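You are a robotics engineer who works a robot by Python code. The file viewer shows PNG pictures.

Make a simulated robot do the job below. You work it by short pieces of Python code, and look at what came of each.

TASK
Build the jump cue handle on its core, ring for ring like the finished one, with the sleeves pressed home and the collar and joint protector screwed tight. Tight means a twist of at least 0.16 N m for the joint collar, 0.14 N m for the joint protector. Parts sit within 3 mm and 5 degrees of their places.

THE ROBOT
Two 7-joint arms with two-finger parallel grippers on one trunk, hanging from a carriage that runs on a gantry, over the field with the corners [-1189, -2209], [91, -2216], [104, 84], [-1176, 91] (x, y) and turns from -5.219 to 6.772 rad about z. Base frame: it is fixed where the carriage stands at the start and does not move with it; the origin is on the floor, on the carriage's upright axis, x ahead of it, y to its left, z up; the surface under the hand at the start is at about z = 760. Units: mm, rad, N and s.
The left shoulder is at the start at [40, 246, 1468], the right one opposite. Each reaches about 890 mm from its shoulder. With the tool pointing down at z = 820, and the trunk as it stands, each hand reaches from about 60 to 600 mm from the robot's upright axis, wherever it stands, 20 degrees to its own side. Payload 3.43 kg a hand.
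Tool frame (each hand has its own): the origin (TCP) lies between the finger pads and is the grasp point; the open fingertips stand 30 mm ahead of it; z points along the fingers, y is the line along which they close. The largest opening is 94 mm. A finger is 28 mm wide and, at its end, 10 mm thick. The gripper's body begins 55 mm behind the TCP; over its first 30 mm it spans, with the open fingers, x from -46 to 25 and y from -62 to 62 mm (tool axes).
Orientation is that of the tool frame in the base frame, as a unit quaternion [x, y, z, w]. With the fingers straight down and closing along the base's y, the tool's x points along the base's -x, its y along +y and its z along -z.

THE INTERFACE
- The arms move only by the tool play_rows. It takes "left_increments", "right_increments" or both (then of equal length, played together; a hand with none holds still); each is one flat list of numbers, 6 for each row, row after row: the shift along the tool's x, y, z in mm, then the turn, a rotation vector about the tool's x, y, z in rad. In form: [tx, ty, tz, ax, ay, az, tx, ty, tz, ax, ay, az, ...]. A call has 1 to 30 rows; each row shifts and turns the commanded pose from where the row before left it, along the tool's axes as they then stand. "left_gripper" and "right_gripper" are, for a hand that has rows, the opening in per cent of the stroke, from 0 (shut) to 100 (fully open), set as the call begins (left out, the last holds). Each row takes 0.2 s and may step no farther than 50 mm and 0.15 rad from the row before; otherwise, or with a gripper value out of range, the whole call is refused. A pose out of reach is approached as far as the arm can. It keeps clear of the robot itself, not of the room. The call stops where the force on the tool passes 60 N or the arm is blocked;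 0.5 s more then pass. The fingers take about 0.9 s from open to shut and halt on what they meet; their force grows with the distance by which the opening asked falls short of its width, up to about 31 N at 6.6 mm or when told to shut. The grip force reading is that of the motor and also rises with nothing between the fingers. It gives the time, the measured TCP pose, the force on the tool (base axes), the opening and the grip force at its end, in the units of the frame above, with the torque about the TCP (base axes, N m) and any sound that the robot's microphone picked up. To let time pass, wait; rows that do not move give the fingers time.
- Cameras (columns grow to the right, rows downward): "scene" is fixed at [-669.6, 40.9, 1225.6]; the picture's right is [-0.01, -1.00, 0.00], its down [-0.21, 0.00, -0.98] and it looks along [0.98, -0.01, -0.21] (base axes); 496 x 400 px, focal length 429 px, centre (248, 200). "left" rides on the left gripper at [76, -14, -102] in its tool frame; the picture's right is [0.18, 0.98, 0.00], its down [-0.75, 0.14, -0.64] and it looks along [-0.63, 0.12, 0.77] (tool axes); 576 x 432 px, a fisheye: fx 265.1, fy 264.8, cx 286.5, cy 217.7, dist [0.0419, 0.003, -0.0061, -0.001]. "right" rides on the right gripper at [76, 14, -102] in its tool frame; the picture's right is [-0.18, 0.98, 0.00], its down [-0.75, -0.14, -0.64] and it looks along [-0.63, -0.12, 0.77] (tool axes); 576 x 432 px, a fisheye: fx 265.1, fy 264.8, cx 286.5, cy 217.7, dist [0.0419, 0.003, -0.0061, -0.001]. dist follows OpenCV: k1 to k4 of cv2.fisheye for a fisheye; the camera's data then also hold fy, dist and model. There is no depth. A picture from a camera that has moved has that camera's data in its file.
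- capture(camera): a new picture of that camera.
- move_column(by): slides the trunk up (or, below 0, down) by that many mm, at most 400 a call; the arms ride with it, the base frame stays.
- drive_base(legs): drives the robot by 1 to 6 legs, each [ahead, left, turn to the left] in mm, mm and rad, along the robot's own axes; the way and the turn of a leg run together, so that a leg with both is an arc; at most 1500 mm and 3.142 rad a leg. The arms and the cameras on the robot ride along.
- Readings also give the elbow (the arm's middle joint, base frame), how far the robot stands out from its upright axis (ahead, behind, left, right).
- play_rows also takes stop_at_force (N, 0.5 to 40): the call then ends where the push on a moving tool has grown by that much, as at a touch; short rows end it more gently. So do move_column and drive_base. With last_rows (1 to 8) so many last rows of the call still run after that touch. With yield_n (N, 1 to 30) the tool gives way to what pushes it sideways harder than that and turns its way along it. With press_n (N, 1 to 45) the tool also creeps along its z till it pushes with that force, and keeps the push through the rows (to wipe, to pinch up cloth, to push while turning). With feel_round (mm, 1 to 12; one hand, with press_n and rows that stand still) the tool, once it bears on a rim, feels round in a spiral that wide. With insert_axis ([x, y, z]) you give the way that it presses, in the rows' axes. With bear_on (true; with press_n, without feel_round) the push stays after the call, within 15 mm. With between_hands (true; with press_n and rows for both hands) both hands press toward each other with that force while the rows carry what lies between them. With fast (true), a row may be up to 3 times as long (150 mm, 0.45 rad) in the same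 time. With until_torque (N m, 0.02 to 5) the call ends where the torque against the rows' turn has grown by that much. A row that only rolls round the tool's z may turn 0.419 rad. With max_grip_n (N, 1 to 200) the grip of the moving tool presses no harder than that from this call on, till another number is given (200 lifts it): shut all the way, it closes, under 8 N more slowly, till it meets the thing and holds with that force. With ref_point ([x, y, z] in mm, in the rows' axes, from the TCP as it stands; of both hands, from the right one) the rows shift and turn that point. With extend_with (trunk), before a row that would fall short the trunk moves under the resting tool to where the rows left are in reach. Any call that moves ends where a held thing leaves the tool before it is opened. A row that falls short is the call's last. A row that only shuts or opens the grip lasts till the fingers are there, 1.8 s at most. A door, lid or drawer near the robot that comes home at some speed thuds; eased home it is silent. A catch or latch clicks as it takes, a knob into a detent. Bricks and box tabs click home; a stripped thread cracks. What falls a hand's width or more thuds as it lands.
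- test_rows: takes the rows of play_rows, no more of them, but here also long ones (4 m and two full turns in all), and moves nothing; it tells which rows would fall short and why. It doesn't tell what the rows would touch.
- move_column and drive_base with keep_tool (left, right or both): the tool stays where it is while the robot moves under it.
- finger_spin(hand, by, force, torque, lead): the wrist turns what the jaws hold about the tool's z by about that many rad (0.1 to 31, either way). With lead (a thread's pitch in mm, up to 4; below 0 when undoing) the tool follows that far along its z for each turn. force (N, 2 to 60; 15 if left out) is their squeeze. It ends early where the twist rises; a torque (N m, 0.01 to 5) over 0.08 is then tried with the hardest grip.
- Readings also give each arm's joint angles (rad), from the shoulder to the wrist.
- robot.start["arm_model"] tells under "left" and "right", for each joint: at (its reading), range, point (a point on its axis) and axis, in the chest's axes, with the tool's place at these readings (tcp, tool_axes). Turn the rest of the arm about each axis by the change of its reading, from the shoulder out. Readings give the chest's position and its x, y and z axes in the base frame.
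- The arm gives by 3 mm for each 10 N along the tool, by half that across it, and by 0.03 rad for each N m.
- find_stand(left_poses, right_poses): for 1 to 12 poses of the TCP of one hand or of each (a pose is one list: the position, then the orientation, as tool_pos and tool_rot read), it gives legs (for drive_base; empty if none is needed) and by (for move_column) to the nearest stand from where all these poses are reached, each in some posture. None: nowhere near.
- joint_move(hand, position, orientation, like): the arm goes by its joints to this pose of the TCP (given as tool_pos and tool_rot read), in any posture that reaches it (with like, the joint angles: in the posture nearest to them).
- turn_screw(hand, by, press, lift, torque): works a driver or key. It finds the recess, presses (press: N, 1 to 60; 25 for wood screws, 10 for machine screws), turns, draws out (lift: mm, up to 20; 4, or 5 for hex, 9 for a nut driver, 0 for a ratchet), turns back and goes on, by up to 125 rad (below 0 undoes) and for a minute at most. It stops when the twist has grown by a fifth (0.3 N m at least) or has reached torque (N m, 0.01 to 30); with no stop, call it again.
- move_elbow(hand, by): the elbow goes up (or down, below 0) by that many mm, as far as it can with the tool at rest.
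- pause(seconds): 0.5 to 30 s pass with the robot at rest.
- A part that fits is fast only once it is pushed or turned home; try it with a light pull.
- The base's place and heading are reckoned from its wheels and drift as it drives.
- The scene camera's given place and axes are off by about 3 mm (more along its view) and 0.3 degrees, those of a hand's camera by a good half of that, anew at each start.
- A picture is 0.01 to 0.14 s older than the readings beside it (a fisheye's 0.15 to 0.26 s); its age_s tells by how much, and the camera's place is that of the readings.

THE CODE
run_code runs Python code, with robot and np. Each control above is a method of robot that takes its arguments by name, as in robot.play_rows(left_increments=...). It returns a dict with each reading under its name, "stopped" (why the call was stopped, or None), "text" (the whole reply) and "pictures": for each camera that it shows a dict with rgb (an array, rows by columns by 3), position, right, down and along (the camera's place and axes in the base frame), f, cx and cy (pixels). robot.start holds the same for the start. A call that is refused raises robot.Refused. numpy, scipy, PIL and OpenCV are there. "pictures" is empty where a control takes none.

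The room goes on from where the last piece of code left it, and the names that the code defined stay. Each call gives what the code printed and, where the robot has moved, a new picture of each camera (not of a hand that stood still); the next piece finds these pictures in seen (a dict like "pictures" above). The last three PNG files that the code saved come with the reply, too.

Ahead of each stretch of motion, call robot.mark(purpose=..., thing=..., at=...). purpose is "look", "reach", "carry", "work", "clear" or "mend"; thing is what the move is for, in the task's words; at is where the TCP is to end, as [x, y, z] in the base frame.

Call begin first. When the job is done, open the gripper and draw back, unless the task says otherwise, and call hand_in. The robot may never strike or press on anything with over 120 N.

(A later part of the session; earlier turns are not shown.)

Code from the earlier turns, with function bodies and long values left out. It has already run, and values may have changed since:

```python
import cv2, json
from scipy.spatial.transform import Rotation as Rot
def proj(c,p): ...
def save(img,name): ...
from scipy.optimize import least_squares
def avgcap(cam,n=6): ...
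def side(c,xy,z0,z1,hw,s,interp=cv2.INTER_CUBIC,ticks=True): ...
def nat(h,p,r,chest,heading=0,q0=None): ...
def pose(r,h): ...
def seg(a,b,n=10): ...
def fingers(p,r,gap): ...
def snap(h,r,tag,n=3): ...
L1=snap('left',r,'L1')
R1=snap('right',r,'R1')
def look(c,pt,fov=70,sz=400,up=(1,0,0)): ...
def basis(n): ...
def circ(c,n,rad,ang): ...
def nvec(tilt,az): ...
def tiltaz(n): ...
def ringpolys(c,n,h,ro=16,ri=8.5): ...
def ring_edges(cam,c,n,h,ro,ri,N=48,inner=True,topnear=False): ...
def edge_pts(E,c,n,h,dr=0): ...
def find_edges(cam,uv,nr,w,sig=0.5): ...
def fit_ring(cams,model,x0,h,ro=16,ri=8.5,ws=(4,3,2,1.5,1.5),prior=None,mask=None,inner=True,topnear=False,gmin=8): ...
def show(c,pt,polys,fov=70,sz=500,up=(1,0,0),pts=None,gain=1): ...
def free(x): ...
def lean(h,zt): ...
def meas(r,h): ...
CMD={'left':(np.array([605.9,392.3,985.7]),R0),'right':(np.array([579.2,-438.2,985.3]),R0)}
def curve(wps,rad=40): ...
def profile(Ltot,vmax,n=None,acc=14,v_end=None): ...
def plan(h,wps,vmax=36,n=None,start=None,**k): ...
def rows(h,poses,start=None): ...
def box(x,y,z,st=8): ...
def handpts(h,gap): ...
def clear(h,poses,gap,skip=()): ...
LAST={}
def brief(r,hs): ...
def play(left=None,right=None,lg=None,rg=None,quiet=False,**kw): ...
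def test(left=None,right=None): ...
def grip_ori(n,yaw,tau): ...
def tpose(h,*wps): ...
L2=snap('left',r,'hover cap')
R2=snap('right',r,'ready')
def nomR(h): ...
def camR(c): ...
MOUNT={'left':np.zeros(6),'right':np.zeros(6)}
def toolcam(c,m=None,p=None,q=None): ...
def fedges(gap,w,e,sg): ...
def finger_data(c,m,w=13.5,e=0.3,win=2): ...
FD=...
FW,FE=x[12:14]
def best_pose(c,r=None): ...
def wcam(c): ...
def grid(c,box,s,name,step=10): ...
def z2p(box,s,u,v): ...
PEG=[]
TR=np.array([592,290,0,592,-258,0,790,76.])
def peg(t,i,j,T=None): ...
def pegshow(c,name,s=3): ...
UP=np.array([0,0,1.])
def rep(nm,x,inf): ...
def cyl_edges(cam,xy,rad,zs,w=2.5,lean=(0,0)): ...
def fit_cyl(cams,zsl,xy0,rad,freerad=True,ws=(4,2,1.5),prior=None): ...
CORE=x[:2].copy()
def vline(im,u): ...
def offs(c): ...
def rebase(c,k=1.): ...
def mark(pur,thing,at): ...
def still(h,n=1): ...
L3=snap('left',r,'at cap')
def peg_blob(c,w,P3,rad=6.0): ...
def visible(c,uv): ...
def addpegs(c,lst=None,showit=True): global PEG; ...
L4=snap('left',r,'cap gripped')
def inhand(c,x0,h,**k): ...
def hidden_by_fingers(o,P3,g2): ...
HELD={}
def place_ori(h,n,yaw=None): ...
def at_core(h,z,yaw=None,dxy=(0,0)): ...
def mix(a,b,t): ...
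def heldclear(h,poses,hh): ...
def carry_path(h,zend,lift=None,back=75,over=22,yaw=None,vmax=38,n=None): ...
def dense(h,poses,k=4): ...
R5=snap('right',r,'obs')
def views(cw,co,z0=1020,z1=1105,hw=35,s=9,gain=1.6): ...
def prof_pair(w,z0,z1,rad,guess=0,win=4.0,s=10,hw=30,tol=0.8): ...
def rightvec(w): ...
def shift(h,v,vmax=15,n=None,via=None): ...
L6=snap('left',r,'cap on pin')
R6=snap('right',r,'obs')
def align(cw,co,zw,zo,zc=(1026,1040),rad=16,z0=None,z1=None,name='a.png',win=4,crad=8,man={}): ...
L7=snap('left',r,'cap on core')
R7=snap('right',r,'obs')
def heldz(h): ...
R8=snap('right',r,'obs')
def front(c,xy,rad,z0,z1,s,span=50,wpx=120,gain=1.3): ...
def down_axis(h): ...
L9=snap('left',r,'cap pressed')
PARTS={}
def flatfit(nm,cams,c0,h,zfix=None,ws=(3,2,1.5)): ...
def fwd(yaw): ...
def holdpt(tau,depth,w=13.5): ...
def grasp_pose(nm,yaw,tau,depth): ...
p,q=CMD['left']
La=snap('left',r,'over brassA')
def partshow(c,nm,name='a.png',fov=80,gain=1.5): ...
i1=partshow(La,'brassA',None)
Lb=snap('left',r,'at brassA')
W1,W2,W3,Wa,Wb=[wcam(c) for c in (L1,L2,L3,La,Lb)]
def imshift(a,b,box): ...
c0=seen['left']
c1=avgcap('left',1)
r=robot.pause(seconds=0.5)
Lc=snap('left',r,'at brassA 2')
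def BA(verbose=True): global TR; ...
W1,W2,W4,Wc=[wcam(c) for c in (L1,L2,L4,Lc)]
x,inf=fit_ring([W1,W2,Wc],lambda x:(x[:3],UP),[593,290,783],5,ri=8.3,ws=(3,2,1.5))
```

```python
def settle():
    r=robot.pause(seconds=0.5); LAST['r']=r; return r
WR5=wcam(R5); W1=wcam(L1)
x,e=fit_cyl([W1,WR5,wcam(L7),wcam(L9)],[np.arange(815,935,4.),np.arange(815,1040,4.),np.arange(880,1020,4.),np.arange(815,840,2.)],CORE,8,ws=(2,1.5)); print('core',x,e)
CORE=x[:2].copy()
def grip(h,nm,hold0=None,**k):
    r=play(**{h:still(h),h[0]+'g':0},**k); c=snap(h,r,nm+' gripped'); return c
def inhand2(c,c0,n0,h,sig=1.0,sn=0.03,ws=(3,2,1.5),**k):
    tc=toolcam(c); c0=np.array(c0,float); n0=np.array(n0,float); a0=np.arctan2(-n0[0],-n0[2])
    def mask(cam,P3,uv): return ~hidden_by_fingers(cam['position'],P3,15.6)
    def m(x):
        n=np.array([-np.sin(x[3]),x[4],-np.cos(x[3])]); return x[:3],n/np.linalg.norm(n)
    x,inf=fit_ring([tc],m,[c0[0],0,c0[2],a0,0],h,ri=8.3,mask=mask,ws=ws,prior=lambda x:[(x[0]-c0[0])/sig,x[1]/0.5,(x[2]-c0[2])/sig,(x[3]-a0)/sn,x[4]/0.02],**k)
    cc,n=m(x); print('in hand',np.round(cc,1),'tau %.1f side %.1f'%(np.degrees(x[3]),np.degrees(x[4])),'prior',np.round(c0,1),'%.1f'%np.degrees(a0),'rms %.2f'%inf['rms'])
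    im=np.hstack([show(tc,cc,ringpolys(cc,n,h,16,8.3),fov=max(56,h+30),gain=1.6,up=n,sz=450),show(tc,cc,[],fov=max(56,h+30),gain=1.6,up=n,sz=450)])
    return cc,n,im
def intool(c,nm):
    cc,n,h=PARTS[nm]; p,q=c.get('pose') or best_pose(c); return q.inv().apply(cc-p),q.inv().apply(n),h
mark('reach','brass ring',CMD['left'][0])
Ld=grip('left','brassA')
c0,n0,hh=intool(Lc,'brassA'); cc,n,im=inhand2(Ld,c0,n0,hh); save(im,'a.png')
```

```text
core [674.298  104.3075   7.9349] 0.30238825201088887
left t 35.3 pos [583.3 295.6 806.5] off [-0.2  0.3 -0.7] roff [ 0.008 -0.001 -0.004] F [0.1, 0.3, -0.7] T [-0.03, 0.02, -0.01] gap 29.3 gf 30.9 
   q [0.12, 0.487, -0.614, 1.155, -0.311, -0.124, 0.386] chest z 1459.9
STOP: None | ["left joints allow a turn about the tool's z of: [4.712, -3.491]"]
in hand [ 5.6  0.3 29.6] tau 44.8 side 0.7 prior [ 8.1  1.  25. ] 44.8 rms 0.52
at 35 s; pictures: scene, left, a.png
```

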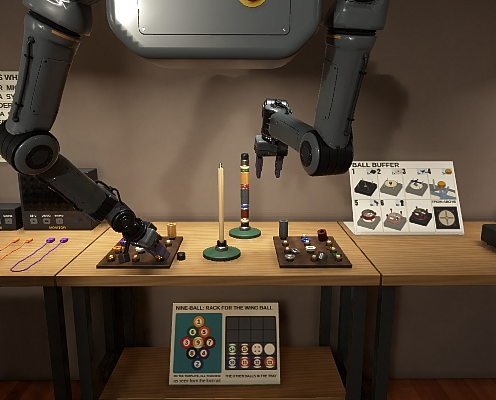

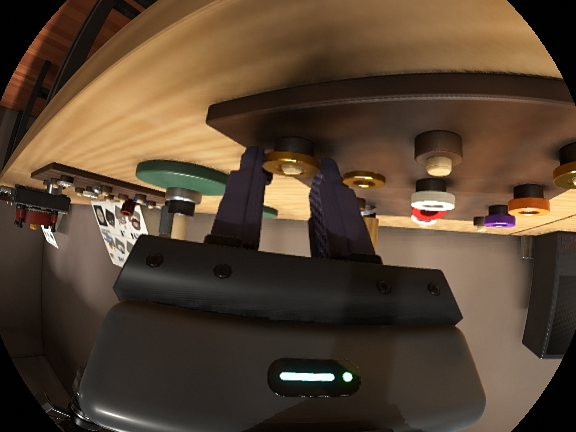

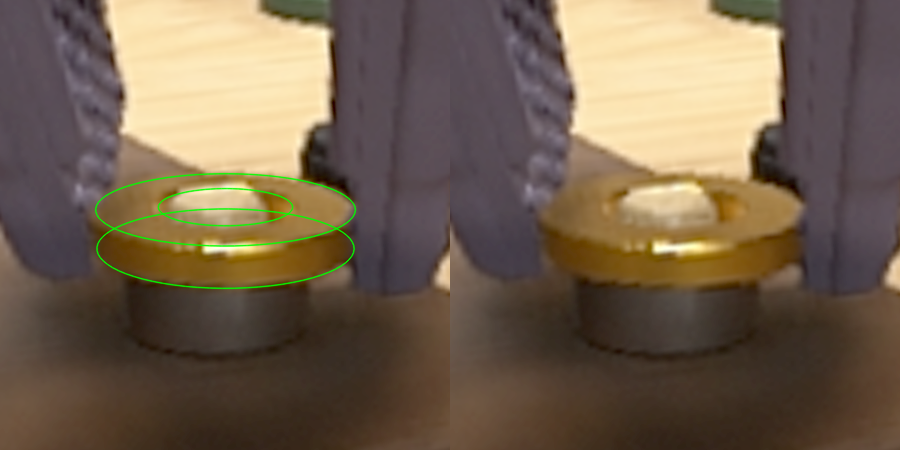

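```python
HELD['left']=(np.array([8.1,0,25.0]),np.array([-0.705,0.006,-0.71]))
rebase(Lc,0.6)
def carry(h,thing,zend,hh,zfinal,**k):
    pl=carry_path(h,zend,**k); D=dense(h,pl); print(len(pl),clear(h,D,31),'held-core',heldclear(h,[d for d in D if np.linalg.norm(d[0][:2]-pl[-1][0][:2])>2.5],hh)); t=test(**{h:pl}); print(t); assert t.startswith('every')
    mark('carry',thing,at_core(h,zfinal)[0]); play(**{h:pl},quiet=True); r=settle(); brief(r,[h]); return both(h,r)
def both(h,r=None):
    r=r or settle(); o='right' if h=='left' else 'left'
    return snap(h,r,'work'),snap(o,r,'obs')
cw,co=carry('left','brass ring',1062,5,820,over=26)
d=align(cw,co,(1060.5,1063.5),(1060,1064))
```

```text
15 {'fing-z': 778.2, 'fing-core': 7.4, 'fing-prot': 36.0, 'cam-z': 799.0} held-core 18.0
every row is in reach
left t 39.2 pos [ 664.7  111.4 1086.1] off [0.2 0.4 0.7] roff [ 0.003 -0.001 -0.003] F [-0.3, 0.3, -0.3] T [0.03, -0.01, -0.03] gap 29.3 gf 31.7 
   q [0.443, 0.34, -0.628, 1.7, -0.716, -0.88, 0.897] chest z 1459.7
left core 0.25 r7.85 s33 | part -1.00 r15.70 s46
right core -0.35 r8.35 s37 | part -0.25 r16.45 s43
part minus core [0.86 0.95] per view [-1.25  0.1 ]
at 39 s; pictures: scene, left, a.png
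```

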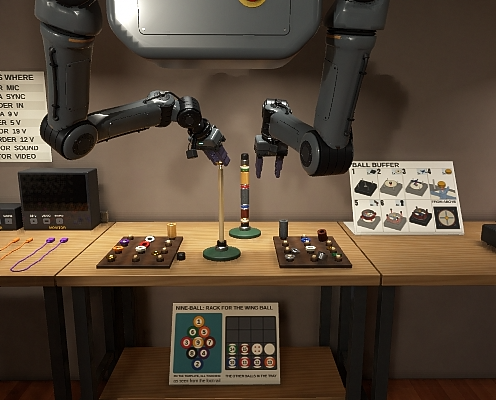

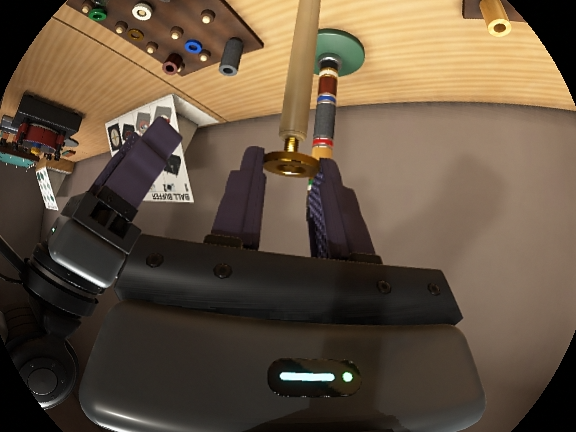

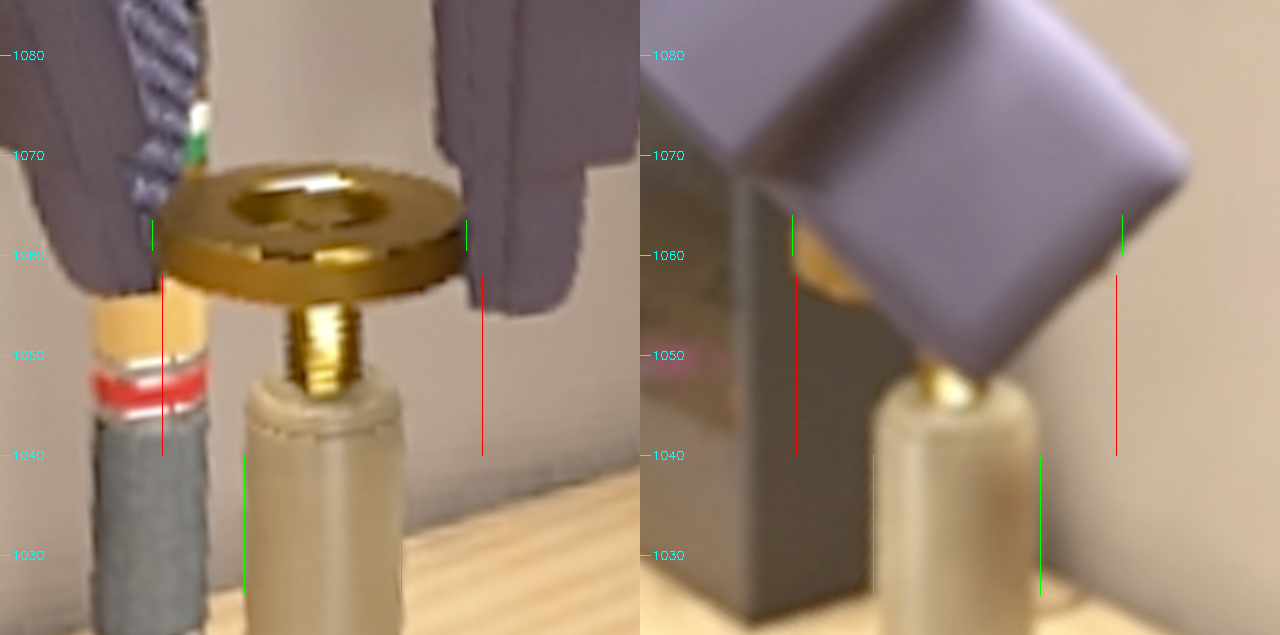

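```python
def thread(h,d,zto,k=1.0,f=5):
    dz=zto-heldz(h); pl=shift(h,[-k*d[0],-k*d[1],dz],via=[-k*d[0],-k*d[1],min(-0.5,dz*0.2)],n=max(4,int(abs(dz)/4.5)+1))
    r=play(**{h:pl},stop_at_force=f); return r
def slide(h,zto,vmax=15):
    pl=shift(h,[0,0,zto-heldz(h)],vmax=vmax); t=test(**{h:pl}); assert t.startswith('every'),t
    return play(**{h:pl})
rebase(cw,0.5)
r=thread('left',d,1036)
if not r['stopped']:
    r=slide('left',819.5); cw,co=both('left')
    save(np.hstack([vline(side(wcam(cw),CORE,780,850,35,10),350),vline(side(wcam(co),CORE,1000,1070,25,10),250)]),'a.png')
    print(prof_pair(wcam(co),1026,1040,8.05,0,2,tol=.3))
```

```text
left t 40.7 pos [ 664.8  111.2 1058. ] off [ 0.8  0.9 -1.4] roff [ 0.002 -0.001 -0.001] F [0.1, -0.7, -1.2] T [0.02, -0.01, -0.04] gap 29.3 gf 31.6 
   q [0.431, 0.358, -0.688, 1.656, -0.606, -0.829, 0.838] chest z 1460.6
STOP: None | ["left joints allow a turn about the tool's z of: [5.236, -1.745]"]
left t 44.2 pos [665.9 110.8 843.2] off [1.9 0.5 0.3] roff [ 0.    -0.003  0.008] F [0.1, 1.3, -0.9] T [0.01, 0.04, 0.02] gap 29.3 gf 30.8 
   q [0.422, 0.175, -0.892, 0.939, -0.164, -0.312, 0.499] chest z 1460.6
STOP: None | ["left joints allow a turn about the tool's z of: [5.061, -1.92]"]
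(np.float64(-0.4499999999999986), np.float64(8.349999999999998), np.float64(123.15762731153364))
at 45 s; pictures: scene, left, a.png
```

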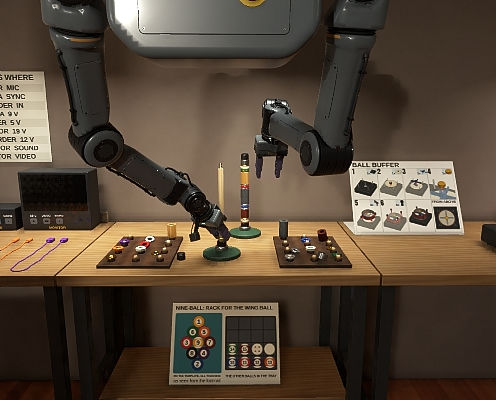

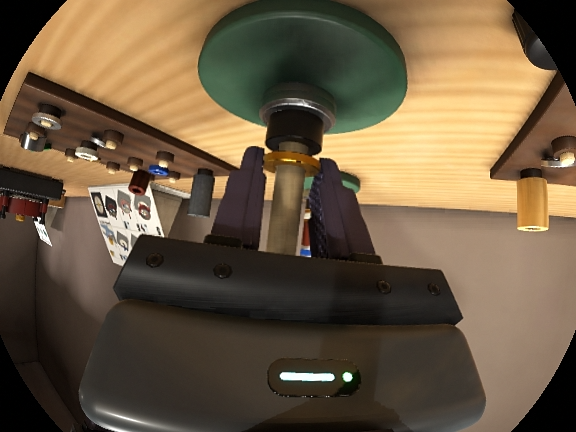

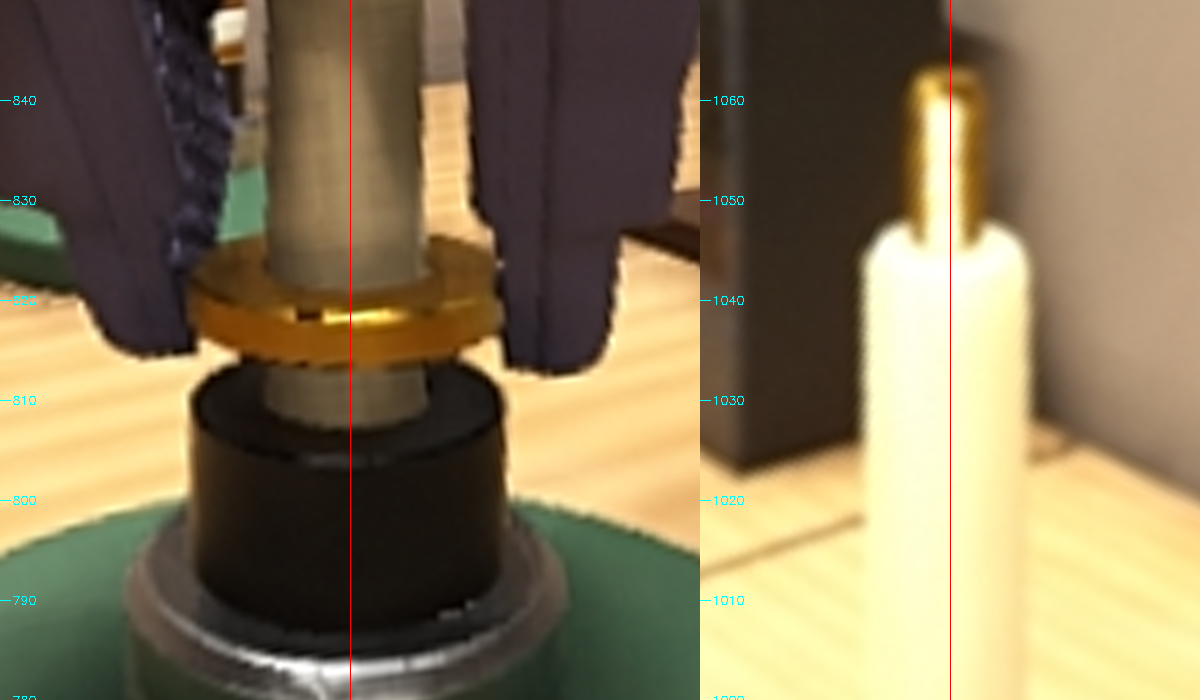

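```python
def leave_and_reach(h,thing0,thing,gp,g,gap=48,back=55,up=28,over=30,mid=None,vmax=36,app=None,stop_short=0):
    p,q=CMD[h]; zt=q.apply([0,0,1.]); f=np.r_[zt[:2],0]/np.linalg.norm(zt[:2]); app=UP if app is None else np.array(app)
    mark('clear',thing0,p-f*back+[0,0,up]); play(**{h:still(h),h[0]+'g':gap},quiet=True)
    w=[(p-f*back+[0,0,up],q,30)]+(mid or [])+[(gp+app*(over+stop_short),g,25),(gp+app*stop_short,g)]
    pl=plan(h,w,vmax=vmax); print(len(pl),clear(h,dense(h,pl),gap)); t=test(**{h:pl}); print(t); assert t.startswith('every')
    mark('reach',thing,gp); play(**{h:pl},quiet=True); r=settle(); brief(r,[h]); return snap(h,r,'at '+thing)
W1,W2,W4=[wcam(c) for c in (L1,L2,L4)]
x,inf=fit_ring([W1,W2,W4],lambda x:(x[:3],UP),[668,365,784.6],8,ri=8.3,ws=(3,2,1.5)); rep('white',x,inf); PARTS['whiteL']=(x.copy(),UP,8)
gp,g=grasp_pose('whiteL',-35,45,7.5)
c1=leave_and_reach('left','brass ring','white ring',gp,g)
partshow(c1,'whiteL'); print(holdpt(45,7.5))
```

```text
white [667.54 365.15 784.55] sd [0.09 0.08 0.11] rms 0.39 207
12 {'fing-z': 776.7, 'fing-core': 14.9, 'fing-stand': 34.7, 'fing-prot': 33.2, 'fing-hub': 20.0, 'body-z': 829.0, 'body-core': 12.7, 'cam-z': 797.2}
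every row is in reach
left t 48.9 pos [658.1 371.5 807.1] off [ 0.1 -0.3 -0.7] roff [-0.001 -0.002  0.006] F [0.7, -0.1, 0.6] T [0.0, 0.03, 0.0] gap 47.6 gf 0.1 
   q [0.435, 0.497, -0.798, 0.738, -0.389, 0.136, 0.483] chest z 1459.3
whiteL in tool [ 7.5 -0.  24. ] [-0.708 -0.    -0.706]
[ 8.1967  0.     24.6967]
at 49 s; pictures: scene, left, a.png
```

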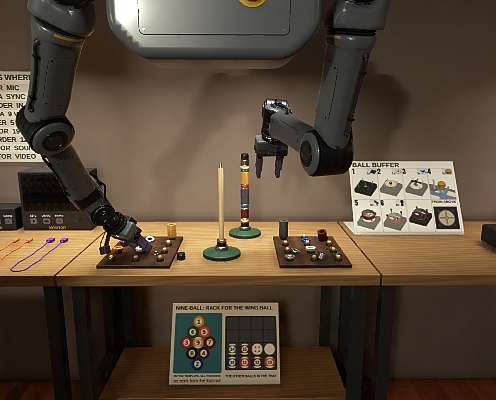

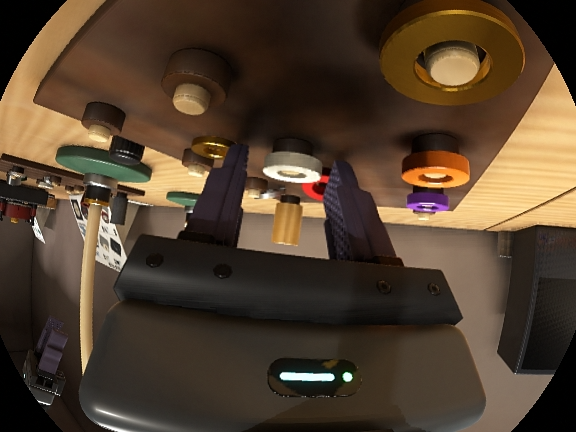

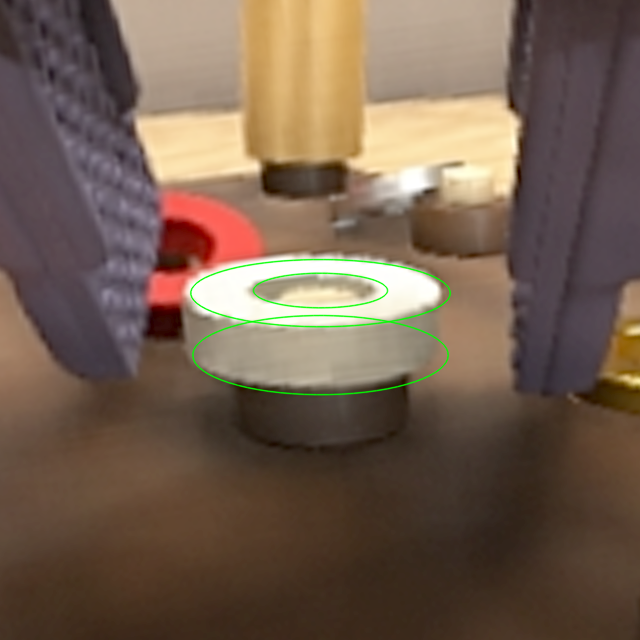

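```python
def grip_and_note(h,nm,c1,thing,sig=0.25):
    mark('reach',thing,CMD[h][0]); cg=grip(h,nm,quiet=True); r=LAST['r']; print('gap',r[h+'_finger_gap'],r[h+'_grasp_force'],r[h+'_force'])
    assert 28<r[h+'_finger_gap']<33
    c0,n0,hh=intool(c1,nm); cc,n,im=inhand2(cg,c0,n0,hh,sig=sig); save(im,'b.png'); HELD[h]=(cc*[1,0,1],n); rebase(c1,0.5); return cg
Lwhite=c1
cg=grip_and_note('left','whiteL',c1,'white ring')
cw,co=carry('left','white ring',1060,8,824,over=28)
d=align(cw,co,(1057,1062),(1057,1063))
```

```text
gap 30.1 30.8 [0.6, 0.4, -0.2]
in hand [ 6.7  0.2 24.1] tau 45.4 side -0.4 prior [ 7.5 -0.  24. ] 45.1 rms 0.41
16 {'fing-z': 778.6, 'fing-core': 7.3, 'cam-z': 799.0} held-core 15.4
every row is in reach
left t 53.8 pos [ 662.7  112.  1081.3] off [-1.5  0.4 -0.4] roff [ 0.001  0.    -0.002] F [-1.1, -0.3, -0.1] T [-0.03, -0.02, 0.05] gap 30.1 gf 31.0 
   q [0.541, 0.443, -0.798, 1.705, -0.668, -0.798, 1.047] chest z 1460.2
left core -0.35 r7.85 s19 | part -0.40 r15.50 s62
right core -0.35 r8.35 s37 | part -3.35 r15.55 s25
part minus core [-2.63  1.51] per view [-0.05 -3.  ]
at 54 s; pictures: scene, left, b.png, a.png
```

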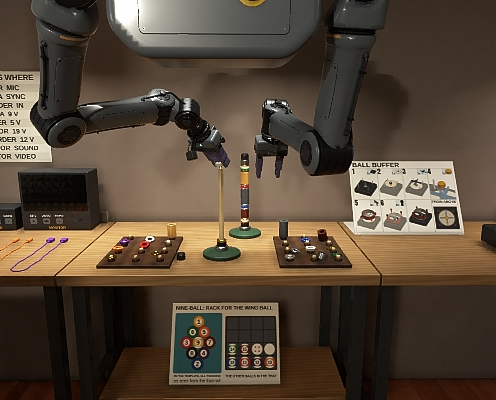

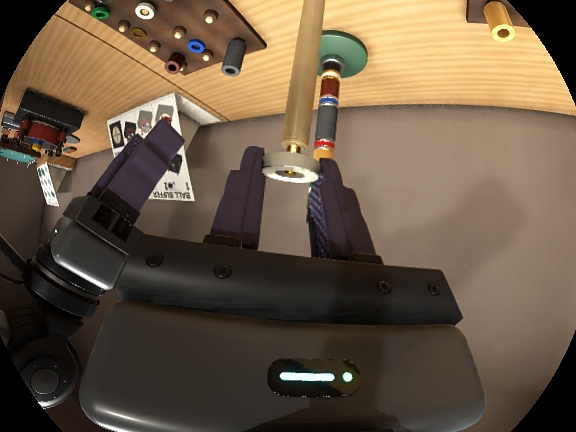

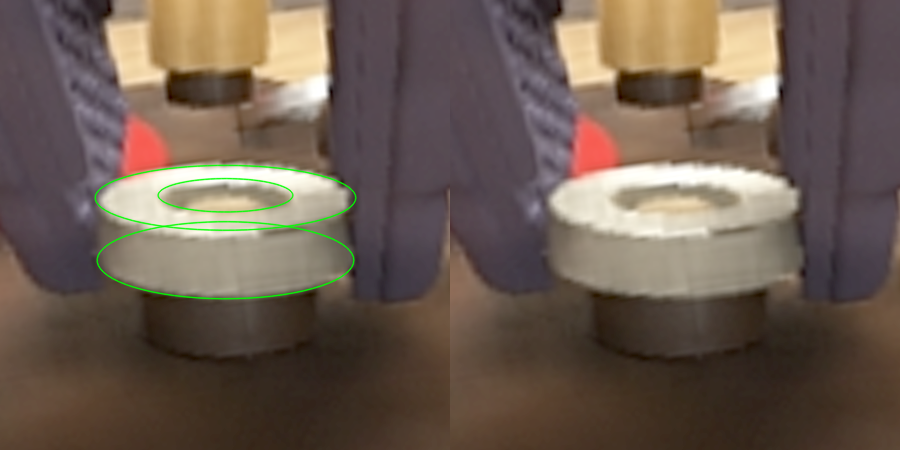

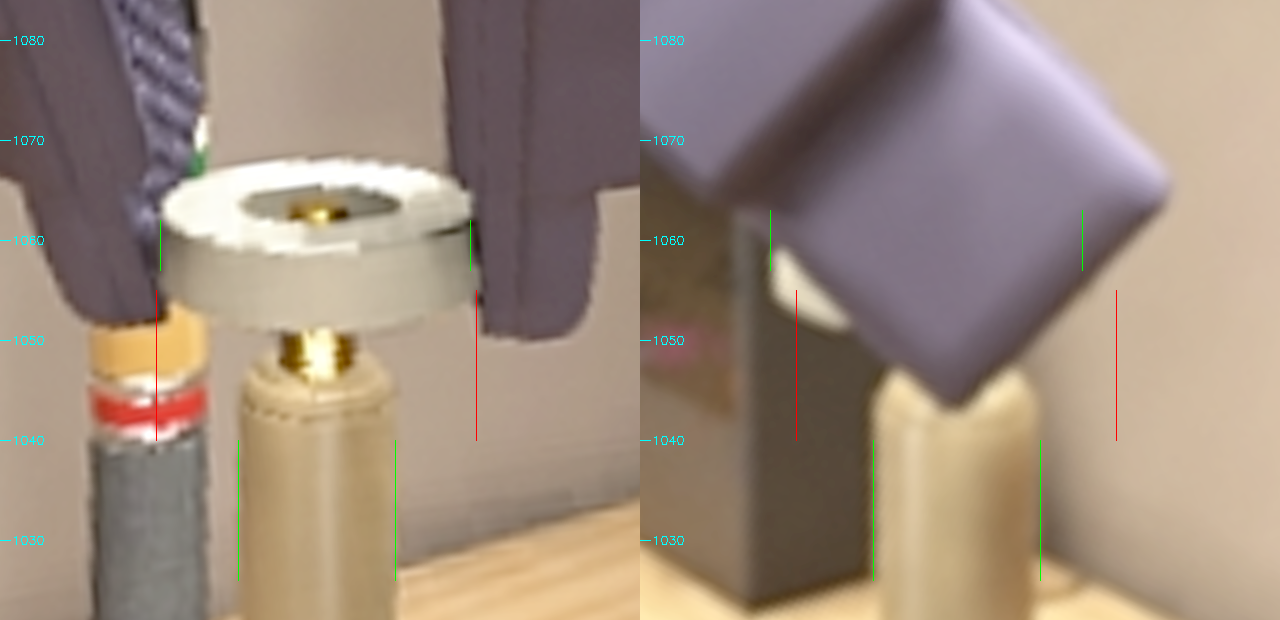

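```python
def dview(a,b): return np.linalg.solve(LAST['A'],[a,b])
d=dview(-0.05,-2.4)
r=thread('left',d,1035)
assert not r['stopped']
cw=snap('left',r,'threaded',1); p,q=best_pose(cw)
# the ring is on the core: take the measured height as true
CMD['left']=(CMD['left'][0]+[0,0,0.5*(p-CMD['left'][0])[2]],CMD['left'][1])
r=slide('left',815+2+8.8)
W1=wcam(L1); Ww=wcam(Lwhite)
x,inf=fit_ring([W1],lambda x:(x[:3],UP),[593.8,439.8,783.3],5,ri=8.3,ws=(3,2,1.5),prior=lambda x:[(x[2]-783.3)/.2]); rep('brassB',x,inf); PARTS['brassB']=(x.copy(),UP,5)
i1=partshow(Lwhite,'brassB',None)
gp,g=grasp_pose('brassB',-35,45,6.5)
c1=leave_and_reach('left','white ring','brass ring',gp,g)
save(np.hstack([i1,partshow(c1,'brassB',None)]),'a.png'); print(holdpt(45,6.5))
```

```text
left t 55.2 pos [ 666.   111.2 1071.3] off [-0.3  0.8 14.6] roff [ 0.001  0.    -0.002] F [-0.1, 0.3, 0.6] T [0.05, 0.01, 0.0] gap 30.1 gf 30.7 
   q [0.536, 0.438, -0.815, 1.676, -0.628, -0.782, 1.014] chest z 1460.2
STOP: stopped in row 4 (left hand): the force on the tool changed by as much as was asked; the commanded pose now lies on the row's line, as far along as the tool got | ["left joints allow a turn about the tool's z of: [5.236, -2.269]", "stopped in row 4 (left hand): the force on the tool changed by as much as was asked; the commanded pose now lies on the row's line, as far along as the tool got"]
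Traceback (most recent call last):
  File "code43", line 5, in <module>
    assert not r['stopped']
           ^^^^^^^^^^^^^^^^
AssertionError
at 55 s; pictures: scene, left
```

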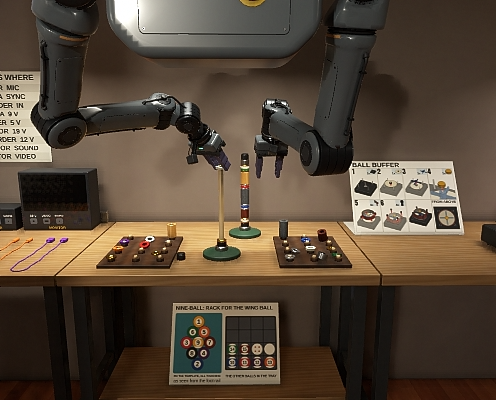

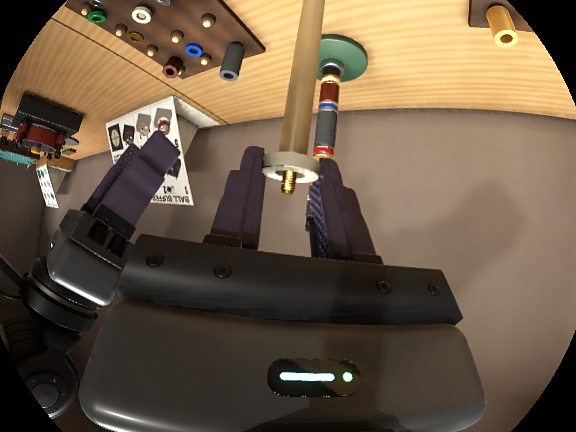

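```python
cw,co=both('left'); brief(LAST['r'],['left']); print(LAST['r']['left_mean force'],heldz('left'))
d=align(cw,co,(1047,1052),(1046,1050),zc=(1016,1030))
```

```text
left t 55.7 pos [ 666.   111.2 1071.4] off [0.  0.  0.1] roff [0. 0. 0.] F [0.1, 0.1, 1.3] T [0.01, 0.04, -0.02] gap 30.1 gf 31.5 
   q [0.536, 0.438, -0.815, 1.676, -0.627, -0.782, 1.014] chest z 1460.2
[-0.96, 0.35, 0.0] 1049.6242184004564
left core -0.80 r7.80 s31 | part -0.40 r15.50 s59
right core -0.95 r8.15 s38 | part -0.00 r16.20 s25
part minus core [ 0.59 -0.79] per view [0.4  0.95]
at 56 s; pictures: scene, a.png
```

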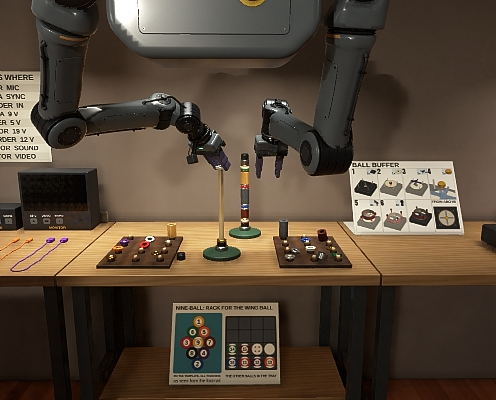

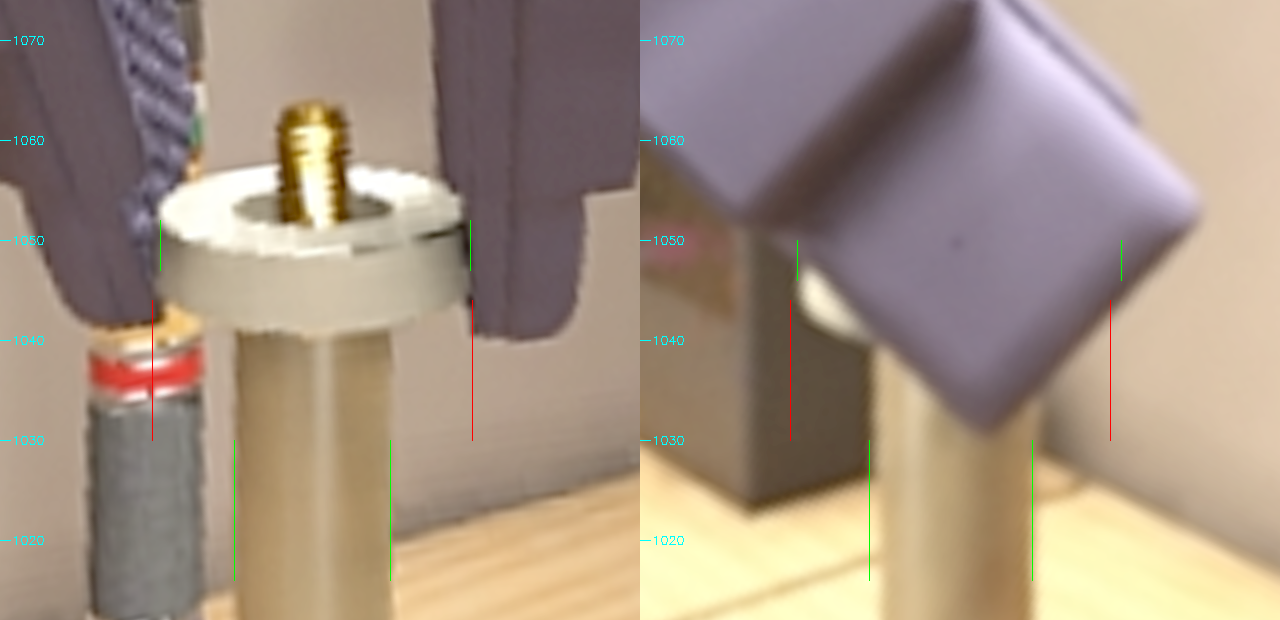

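```python
r=thread('left',dview(0.0,0.7),1034,f=7)
assert not r['stopped']
r=slide('left',815+2+8.8)
W1=wcam(L1); Ww=wcam(Lwhite)
x,inf=fit_ring([W1],lambda x:(x[:3],UP),[593.8,439.8,783.3],5,ri=8.3,ws=(3,2,1.5),prior=lambda x:[(x[2]-783.3)/.2]); rep('brassB',x,inf); PARTS['brassB']=(x.copy(),UP,5)
i1=partshow(Lwhite,'brassB',None)
gp,g=grasp_pose('brassB',-35,45,6.5)
c1=leave_and_reach('left','white ring','brass ring',gp,g)
save(np.hstack([i1,partshow(c1,'brassB',None)]),'a.png'); print(holdpt(45,6.5))
```

```text
left t 56.8 pos [ 665.2  111.4 1056. ] off [-0.2 -0.1  0.3] roff [-0.     0.002 -0.003] F [-2.2, 0.4, 0.4] T [0.05, 0.08, -0.01] gap 30.1 gf 30.9 
   q [0.525, 0.438, -0.834, 1.648, -0.579, -0.757, 0.977] chest z 1460.2
STOP: None | ["left joints allow a turn about the tool's z of: [5.236, -2.269]"]
left t 60.3 pos [665.7 111.7 847.3] off [ 0.3  0.2 -0.2] roff [-0.     0.002 -0.003] F [-1.8, 0.5, 0.3] T [-0.01, 0.05, -0.04] gap 29.8 gf 31.1 
   q [0.482, 0.223, -1.033, 0.955, -0.154, -0.284, 0.649] chest z 1460.4
STOP: None | ["left joints allow a turn about the tool's z of: [5.061, -2.269]"]
brassB [593.77 440.05 783.13] sd [0.12 0.13 0.3 ] rms 0.45 72
brassB in tool [ 81.5  19.5 -48.2] [-0.708 -0.    -0.706]
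14 {'fing-z': 776.3, 'fing-core': 15.1, 'fing-stand': 39.4, 'fing-hub': 24.6, 'body-z': 828.6, 'body-core': 13.0, 'cam-z': 796.8}
every row is in reach
left t 64.8 pos [584.7 445.  806.4] off [ 0.5 -1.7 -1. ] roff [-0.001 -0.002  0.006] F [0.1, -1.1, 0.0] T [-0.01, -0.02, -0.02] gap 47.8 gf 0.2 
   q [0.305, 0.745, -0.955, 0.956, -0.234, 0.243, 0.675] chest z 1459.9
brassB in tool [ 9.1  1.1 24.1] [-0.708 -0.001 -0.706]
[ 8.9038  0.     25.4038]
at 65 s; pictures: scene, left, a.png
```

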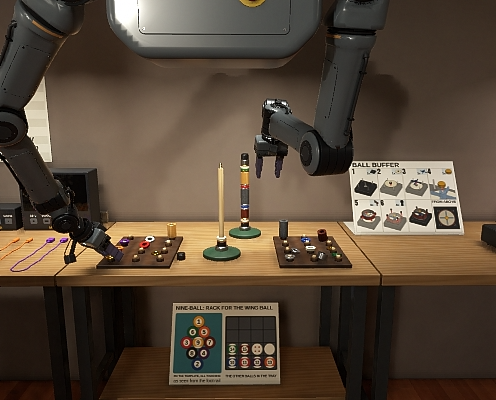

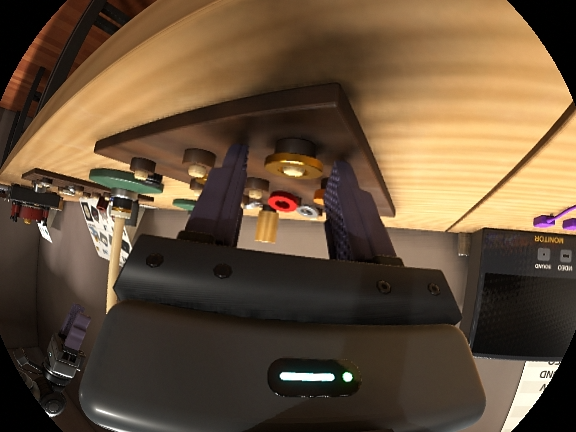

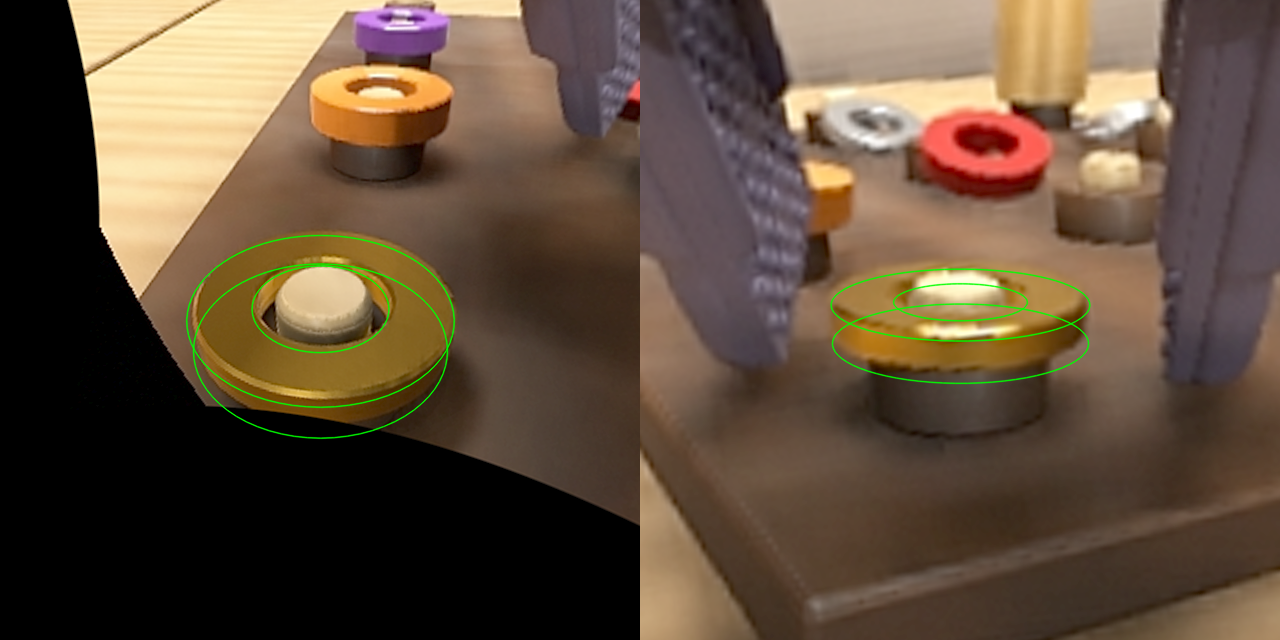

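```python
PARTS['brassB']=(np.array([593.9,440.0,783.5]),UP,4.8)
cg=grip_and_note('left','brassB',c1,'brass ring')
cw,co=carry('left','brass ring',1057,5,832,over=30)
d=align(cw,co,(1055.5,1058.5),(1054,1057))
```

```text
gap 29.6 30.8 [-0.7, -0.3, 0.3]
in hand [ 8.6  1.3 24. ] tau 49.5 side -1.4 prior [ 8.8  1.2 24. ] 45.1 rms 0.36
17 {'fing-z': 778.4, 'fing-core': 7.3, 'cam-z': 798.8} held-core 15.1
every row is in reach
left t 70.1 pos [ 663.3  111.8 1078.9] off [-0.9 -0.2 -0.2] roff [-0.001 -0.001  0.003] F [0.1, -0.2, -0.8] T [-0.03, -0.02, -0.02] gap 29.6 gf 31.1 
   q [0.574, 0.52, -0.93, 1.723, -0.494, -0.703, 1.056] chest z 1460.5
left core -0.75 r7.75 s30 | part 0.50 r15.50 s35
right core -0.35 r8.35 s51 | part -1.25 r16.45 s35
part minus core [-1.57 -0.56] per view [ 1.25 -0.9 ]
at 70 s; pictures: scene, left, b.png, a.png
```

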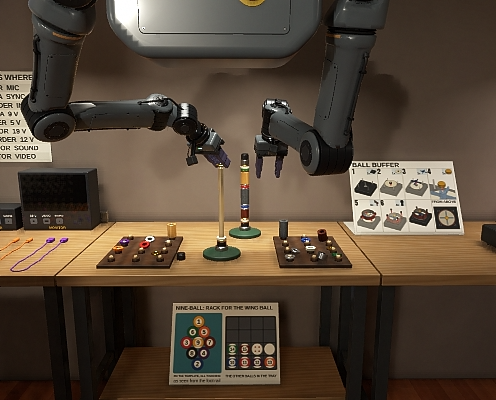

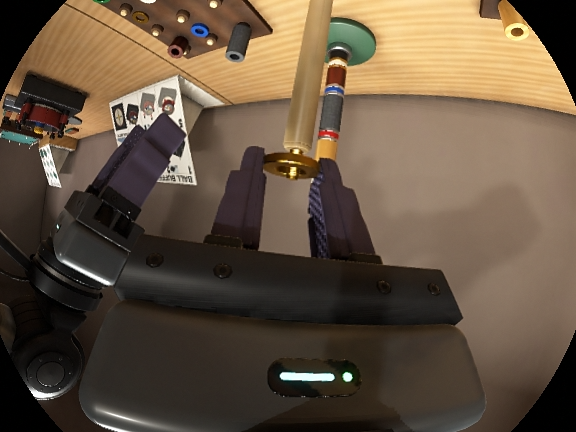

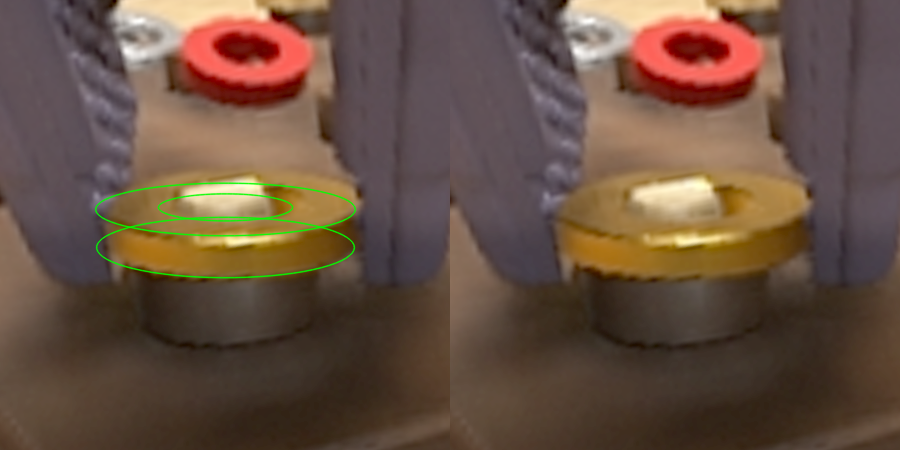

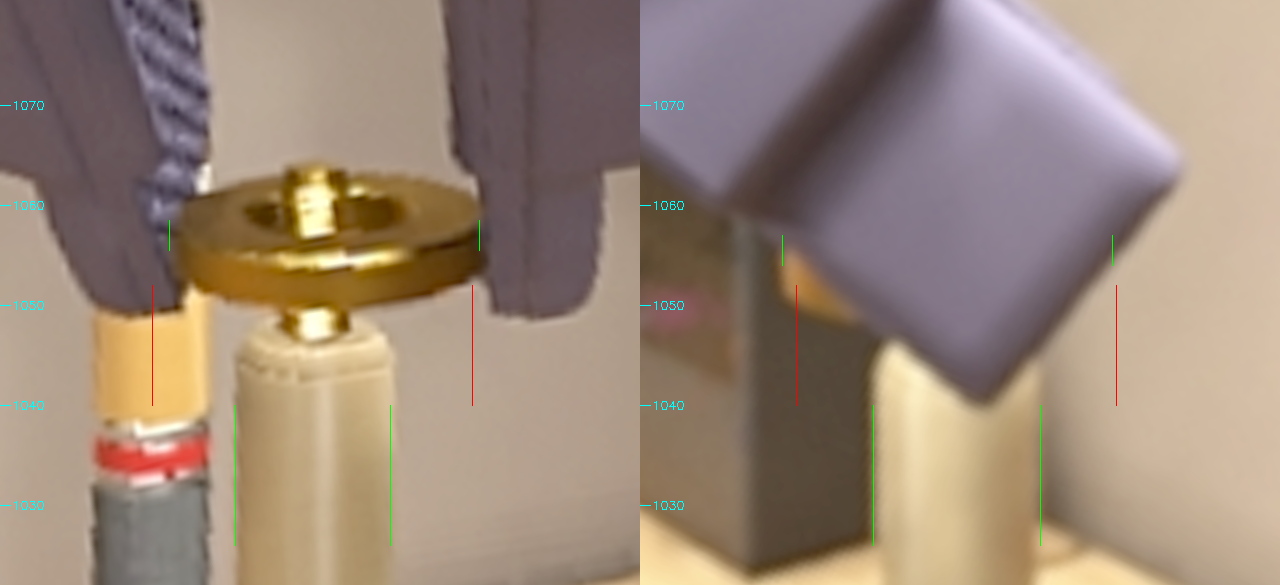

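```python
def thread(h,d,zto,k=0.8,f=8,n_new=None):
    p,q=CMD[h]; c=p+q.apply(HELD[h][0]); dz=zto-c[2]
    if n_new is not None:
        w=q.apply(np.array(n_new)/np.linalg.norm(n_new)); q=Rot.from_rotvec(np.cross(w,UP))*q; HELD[h]=(HELD[h][0],np.array(n_new))
    p1=c-q.apply(HELD[h][0])-k*np.r_[d[:2],0]
    pl=[(p1+[0,0,-0.5],q)] if n_new is None else [((p+p1)/2,mix(CMD[h][1],q,.5)),(p1+[0,0,-.5],q)]
    m=max(3,int(abs(dz)/4.5)+1); pl+=[(p1+[0,0,dz*t],q) for t in np.linspace(0,1,m+1)[1:]]
    return play(**{h:pl},stop_at_force=f)
r=thread('left',dview(1.0,-1.4),1035,n_new=[-0.716,0,-0.698])
assert not r['stopped']
r=slide('left',823+2+8.0)
cw,co=both('left')
save(np.hstack([side(wcam(cw),CORE,780,860,35,10),front(wcam(cw),CORE,15.8,780,860,10,wpx=200)]),'a.png')
```

```text
left t 72.0 pos [ 664.6  111.3 1058.1] off [-2.   0.5  0.2] roff [-0.006 -0.005  0.002] F [-0.2, 1.2, -0.1] T [-0.01, 0.01, -0.01] gap 29.6 gf 31.7 
   q [0.604, 0.494, -0.963, 1.662, -0.527, -0.724, 1.066] chest z 1460.5
STOP: None | ["left joints allow a turn about the tool's z of: [5.236, -2.618]"]
left t 75.5 pos [665.2 111.2 854.6] off [-1.4  0.4 -1.3] roff [ 0.002 -0.003  0.001] F [0.4, -0.8, 0.4] T [-0.02, -0.03, 0.0] gap 29.6 gf 31.5 
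   q [0.524, 0.267, -1.152, 1.007, -0.113, -0.302, 0.757] chest z 1460.3
STOP: None | ["left joints allow a turn about the tool's z of: [5.061, -2.618]"]
at 76 s; pictures: scene, left, a.png
```

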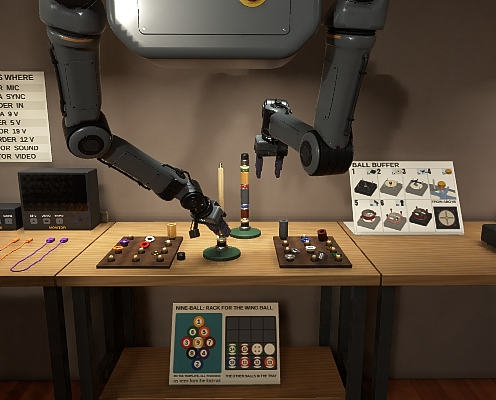

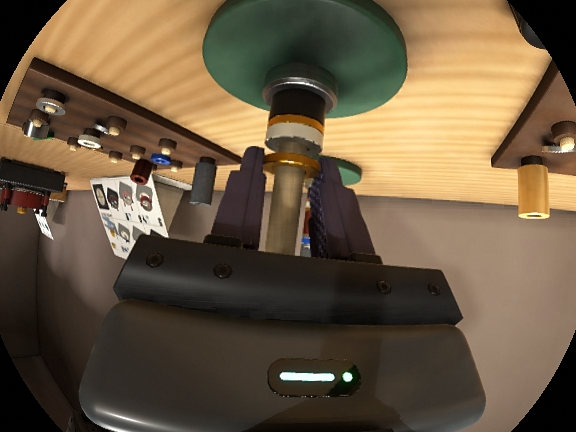

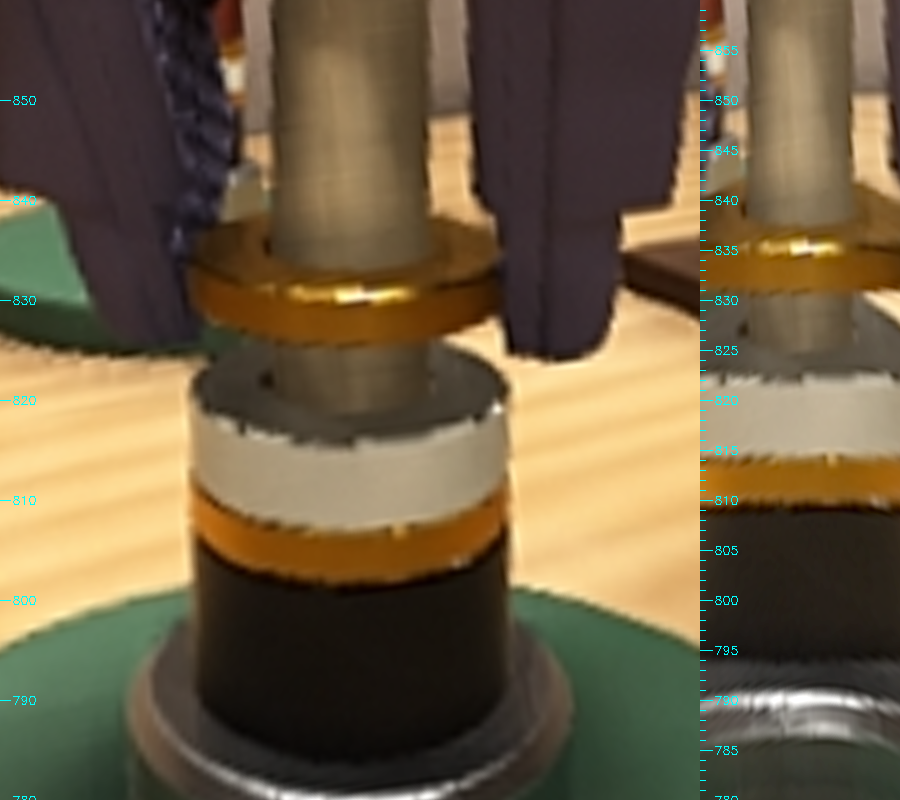

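```python
Lstack1=cw; Robs=co
save(addpegs(Robs),'c.png'); BA(False)
WR1,WR5,WL=wcam(R1),wcam(Robs),wcam(Lstack1)
guess={'dred':([803,-262,792],nvec(22,-150),33),'blue':([794,-184,781],nvec(25,180),8.5),'silverR':([660,-130,779],nvec(25,-100),5),'collar':([598,-208,785],nvec(22,-80),17),'green':([612,-258,781],nvec(25,0),8.5),'grey':([815,-109,810],UP,58),'silverP':([590,-108,783.3],UP,5),'whiteR':([665,-184,785],UP,8.5),'brassR':([693,-263,773],UP,5)}
def tiles(cams,names,G,sz=170,fov=80):
    return np.vstack([np.hstack([show(w,G[k][0],ringpolys(*G[k]),fov=fov if G[k][2]<40 else 110,sz=sz,up=(0,0,1),gain=1.3) for k in names]) for w in cams])
save(tiles([WR1,WR5,WL,wcam(L7)],['dred','blue','silverR','collar','green'],guess,sz=320),'a.png')
```

```text
at 76 s; pictures: c.png, a.png
```

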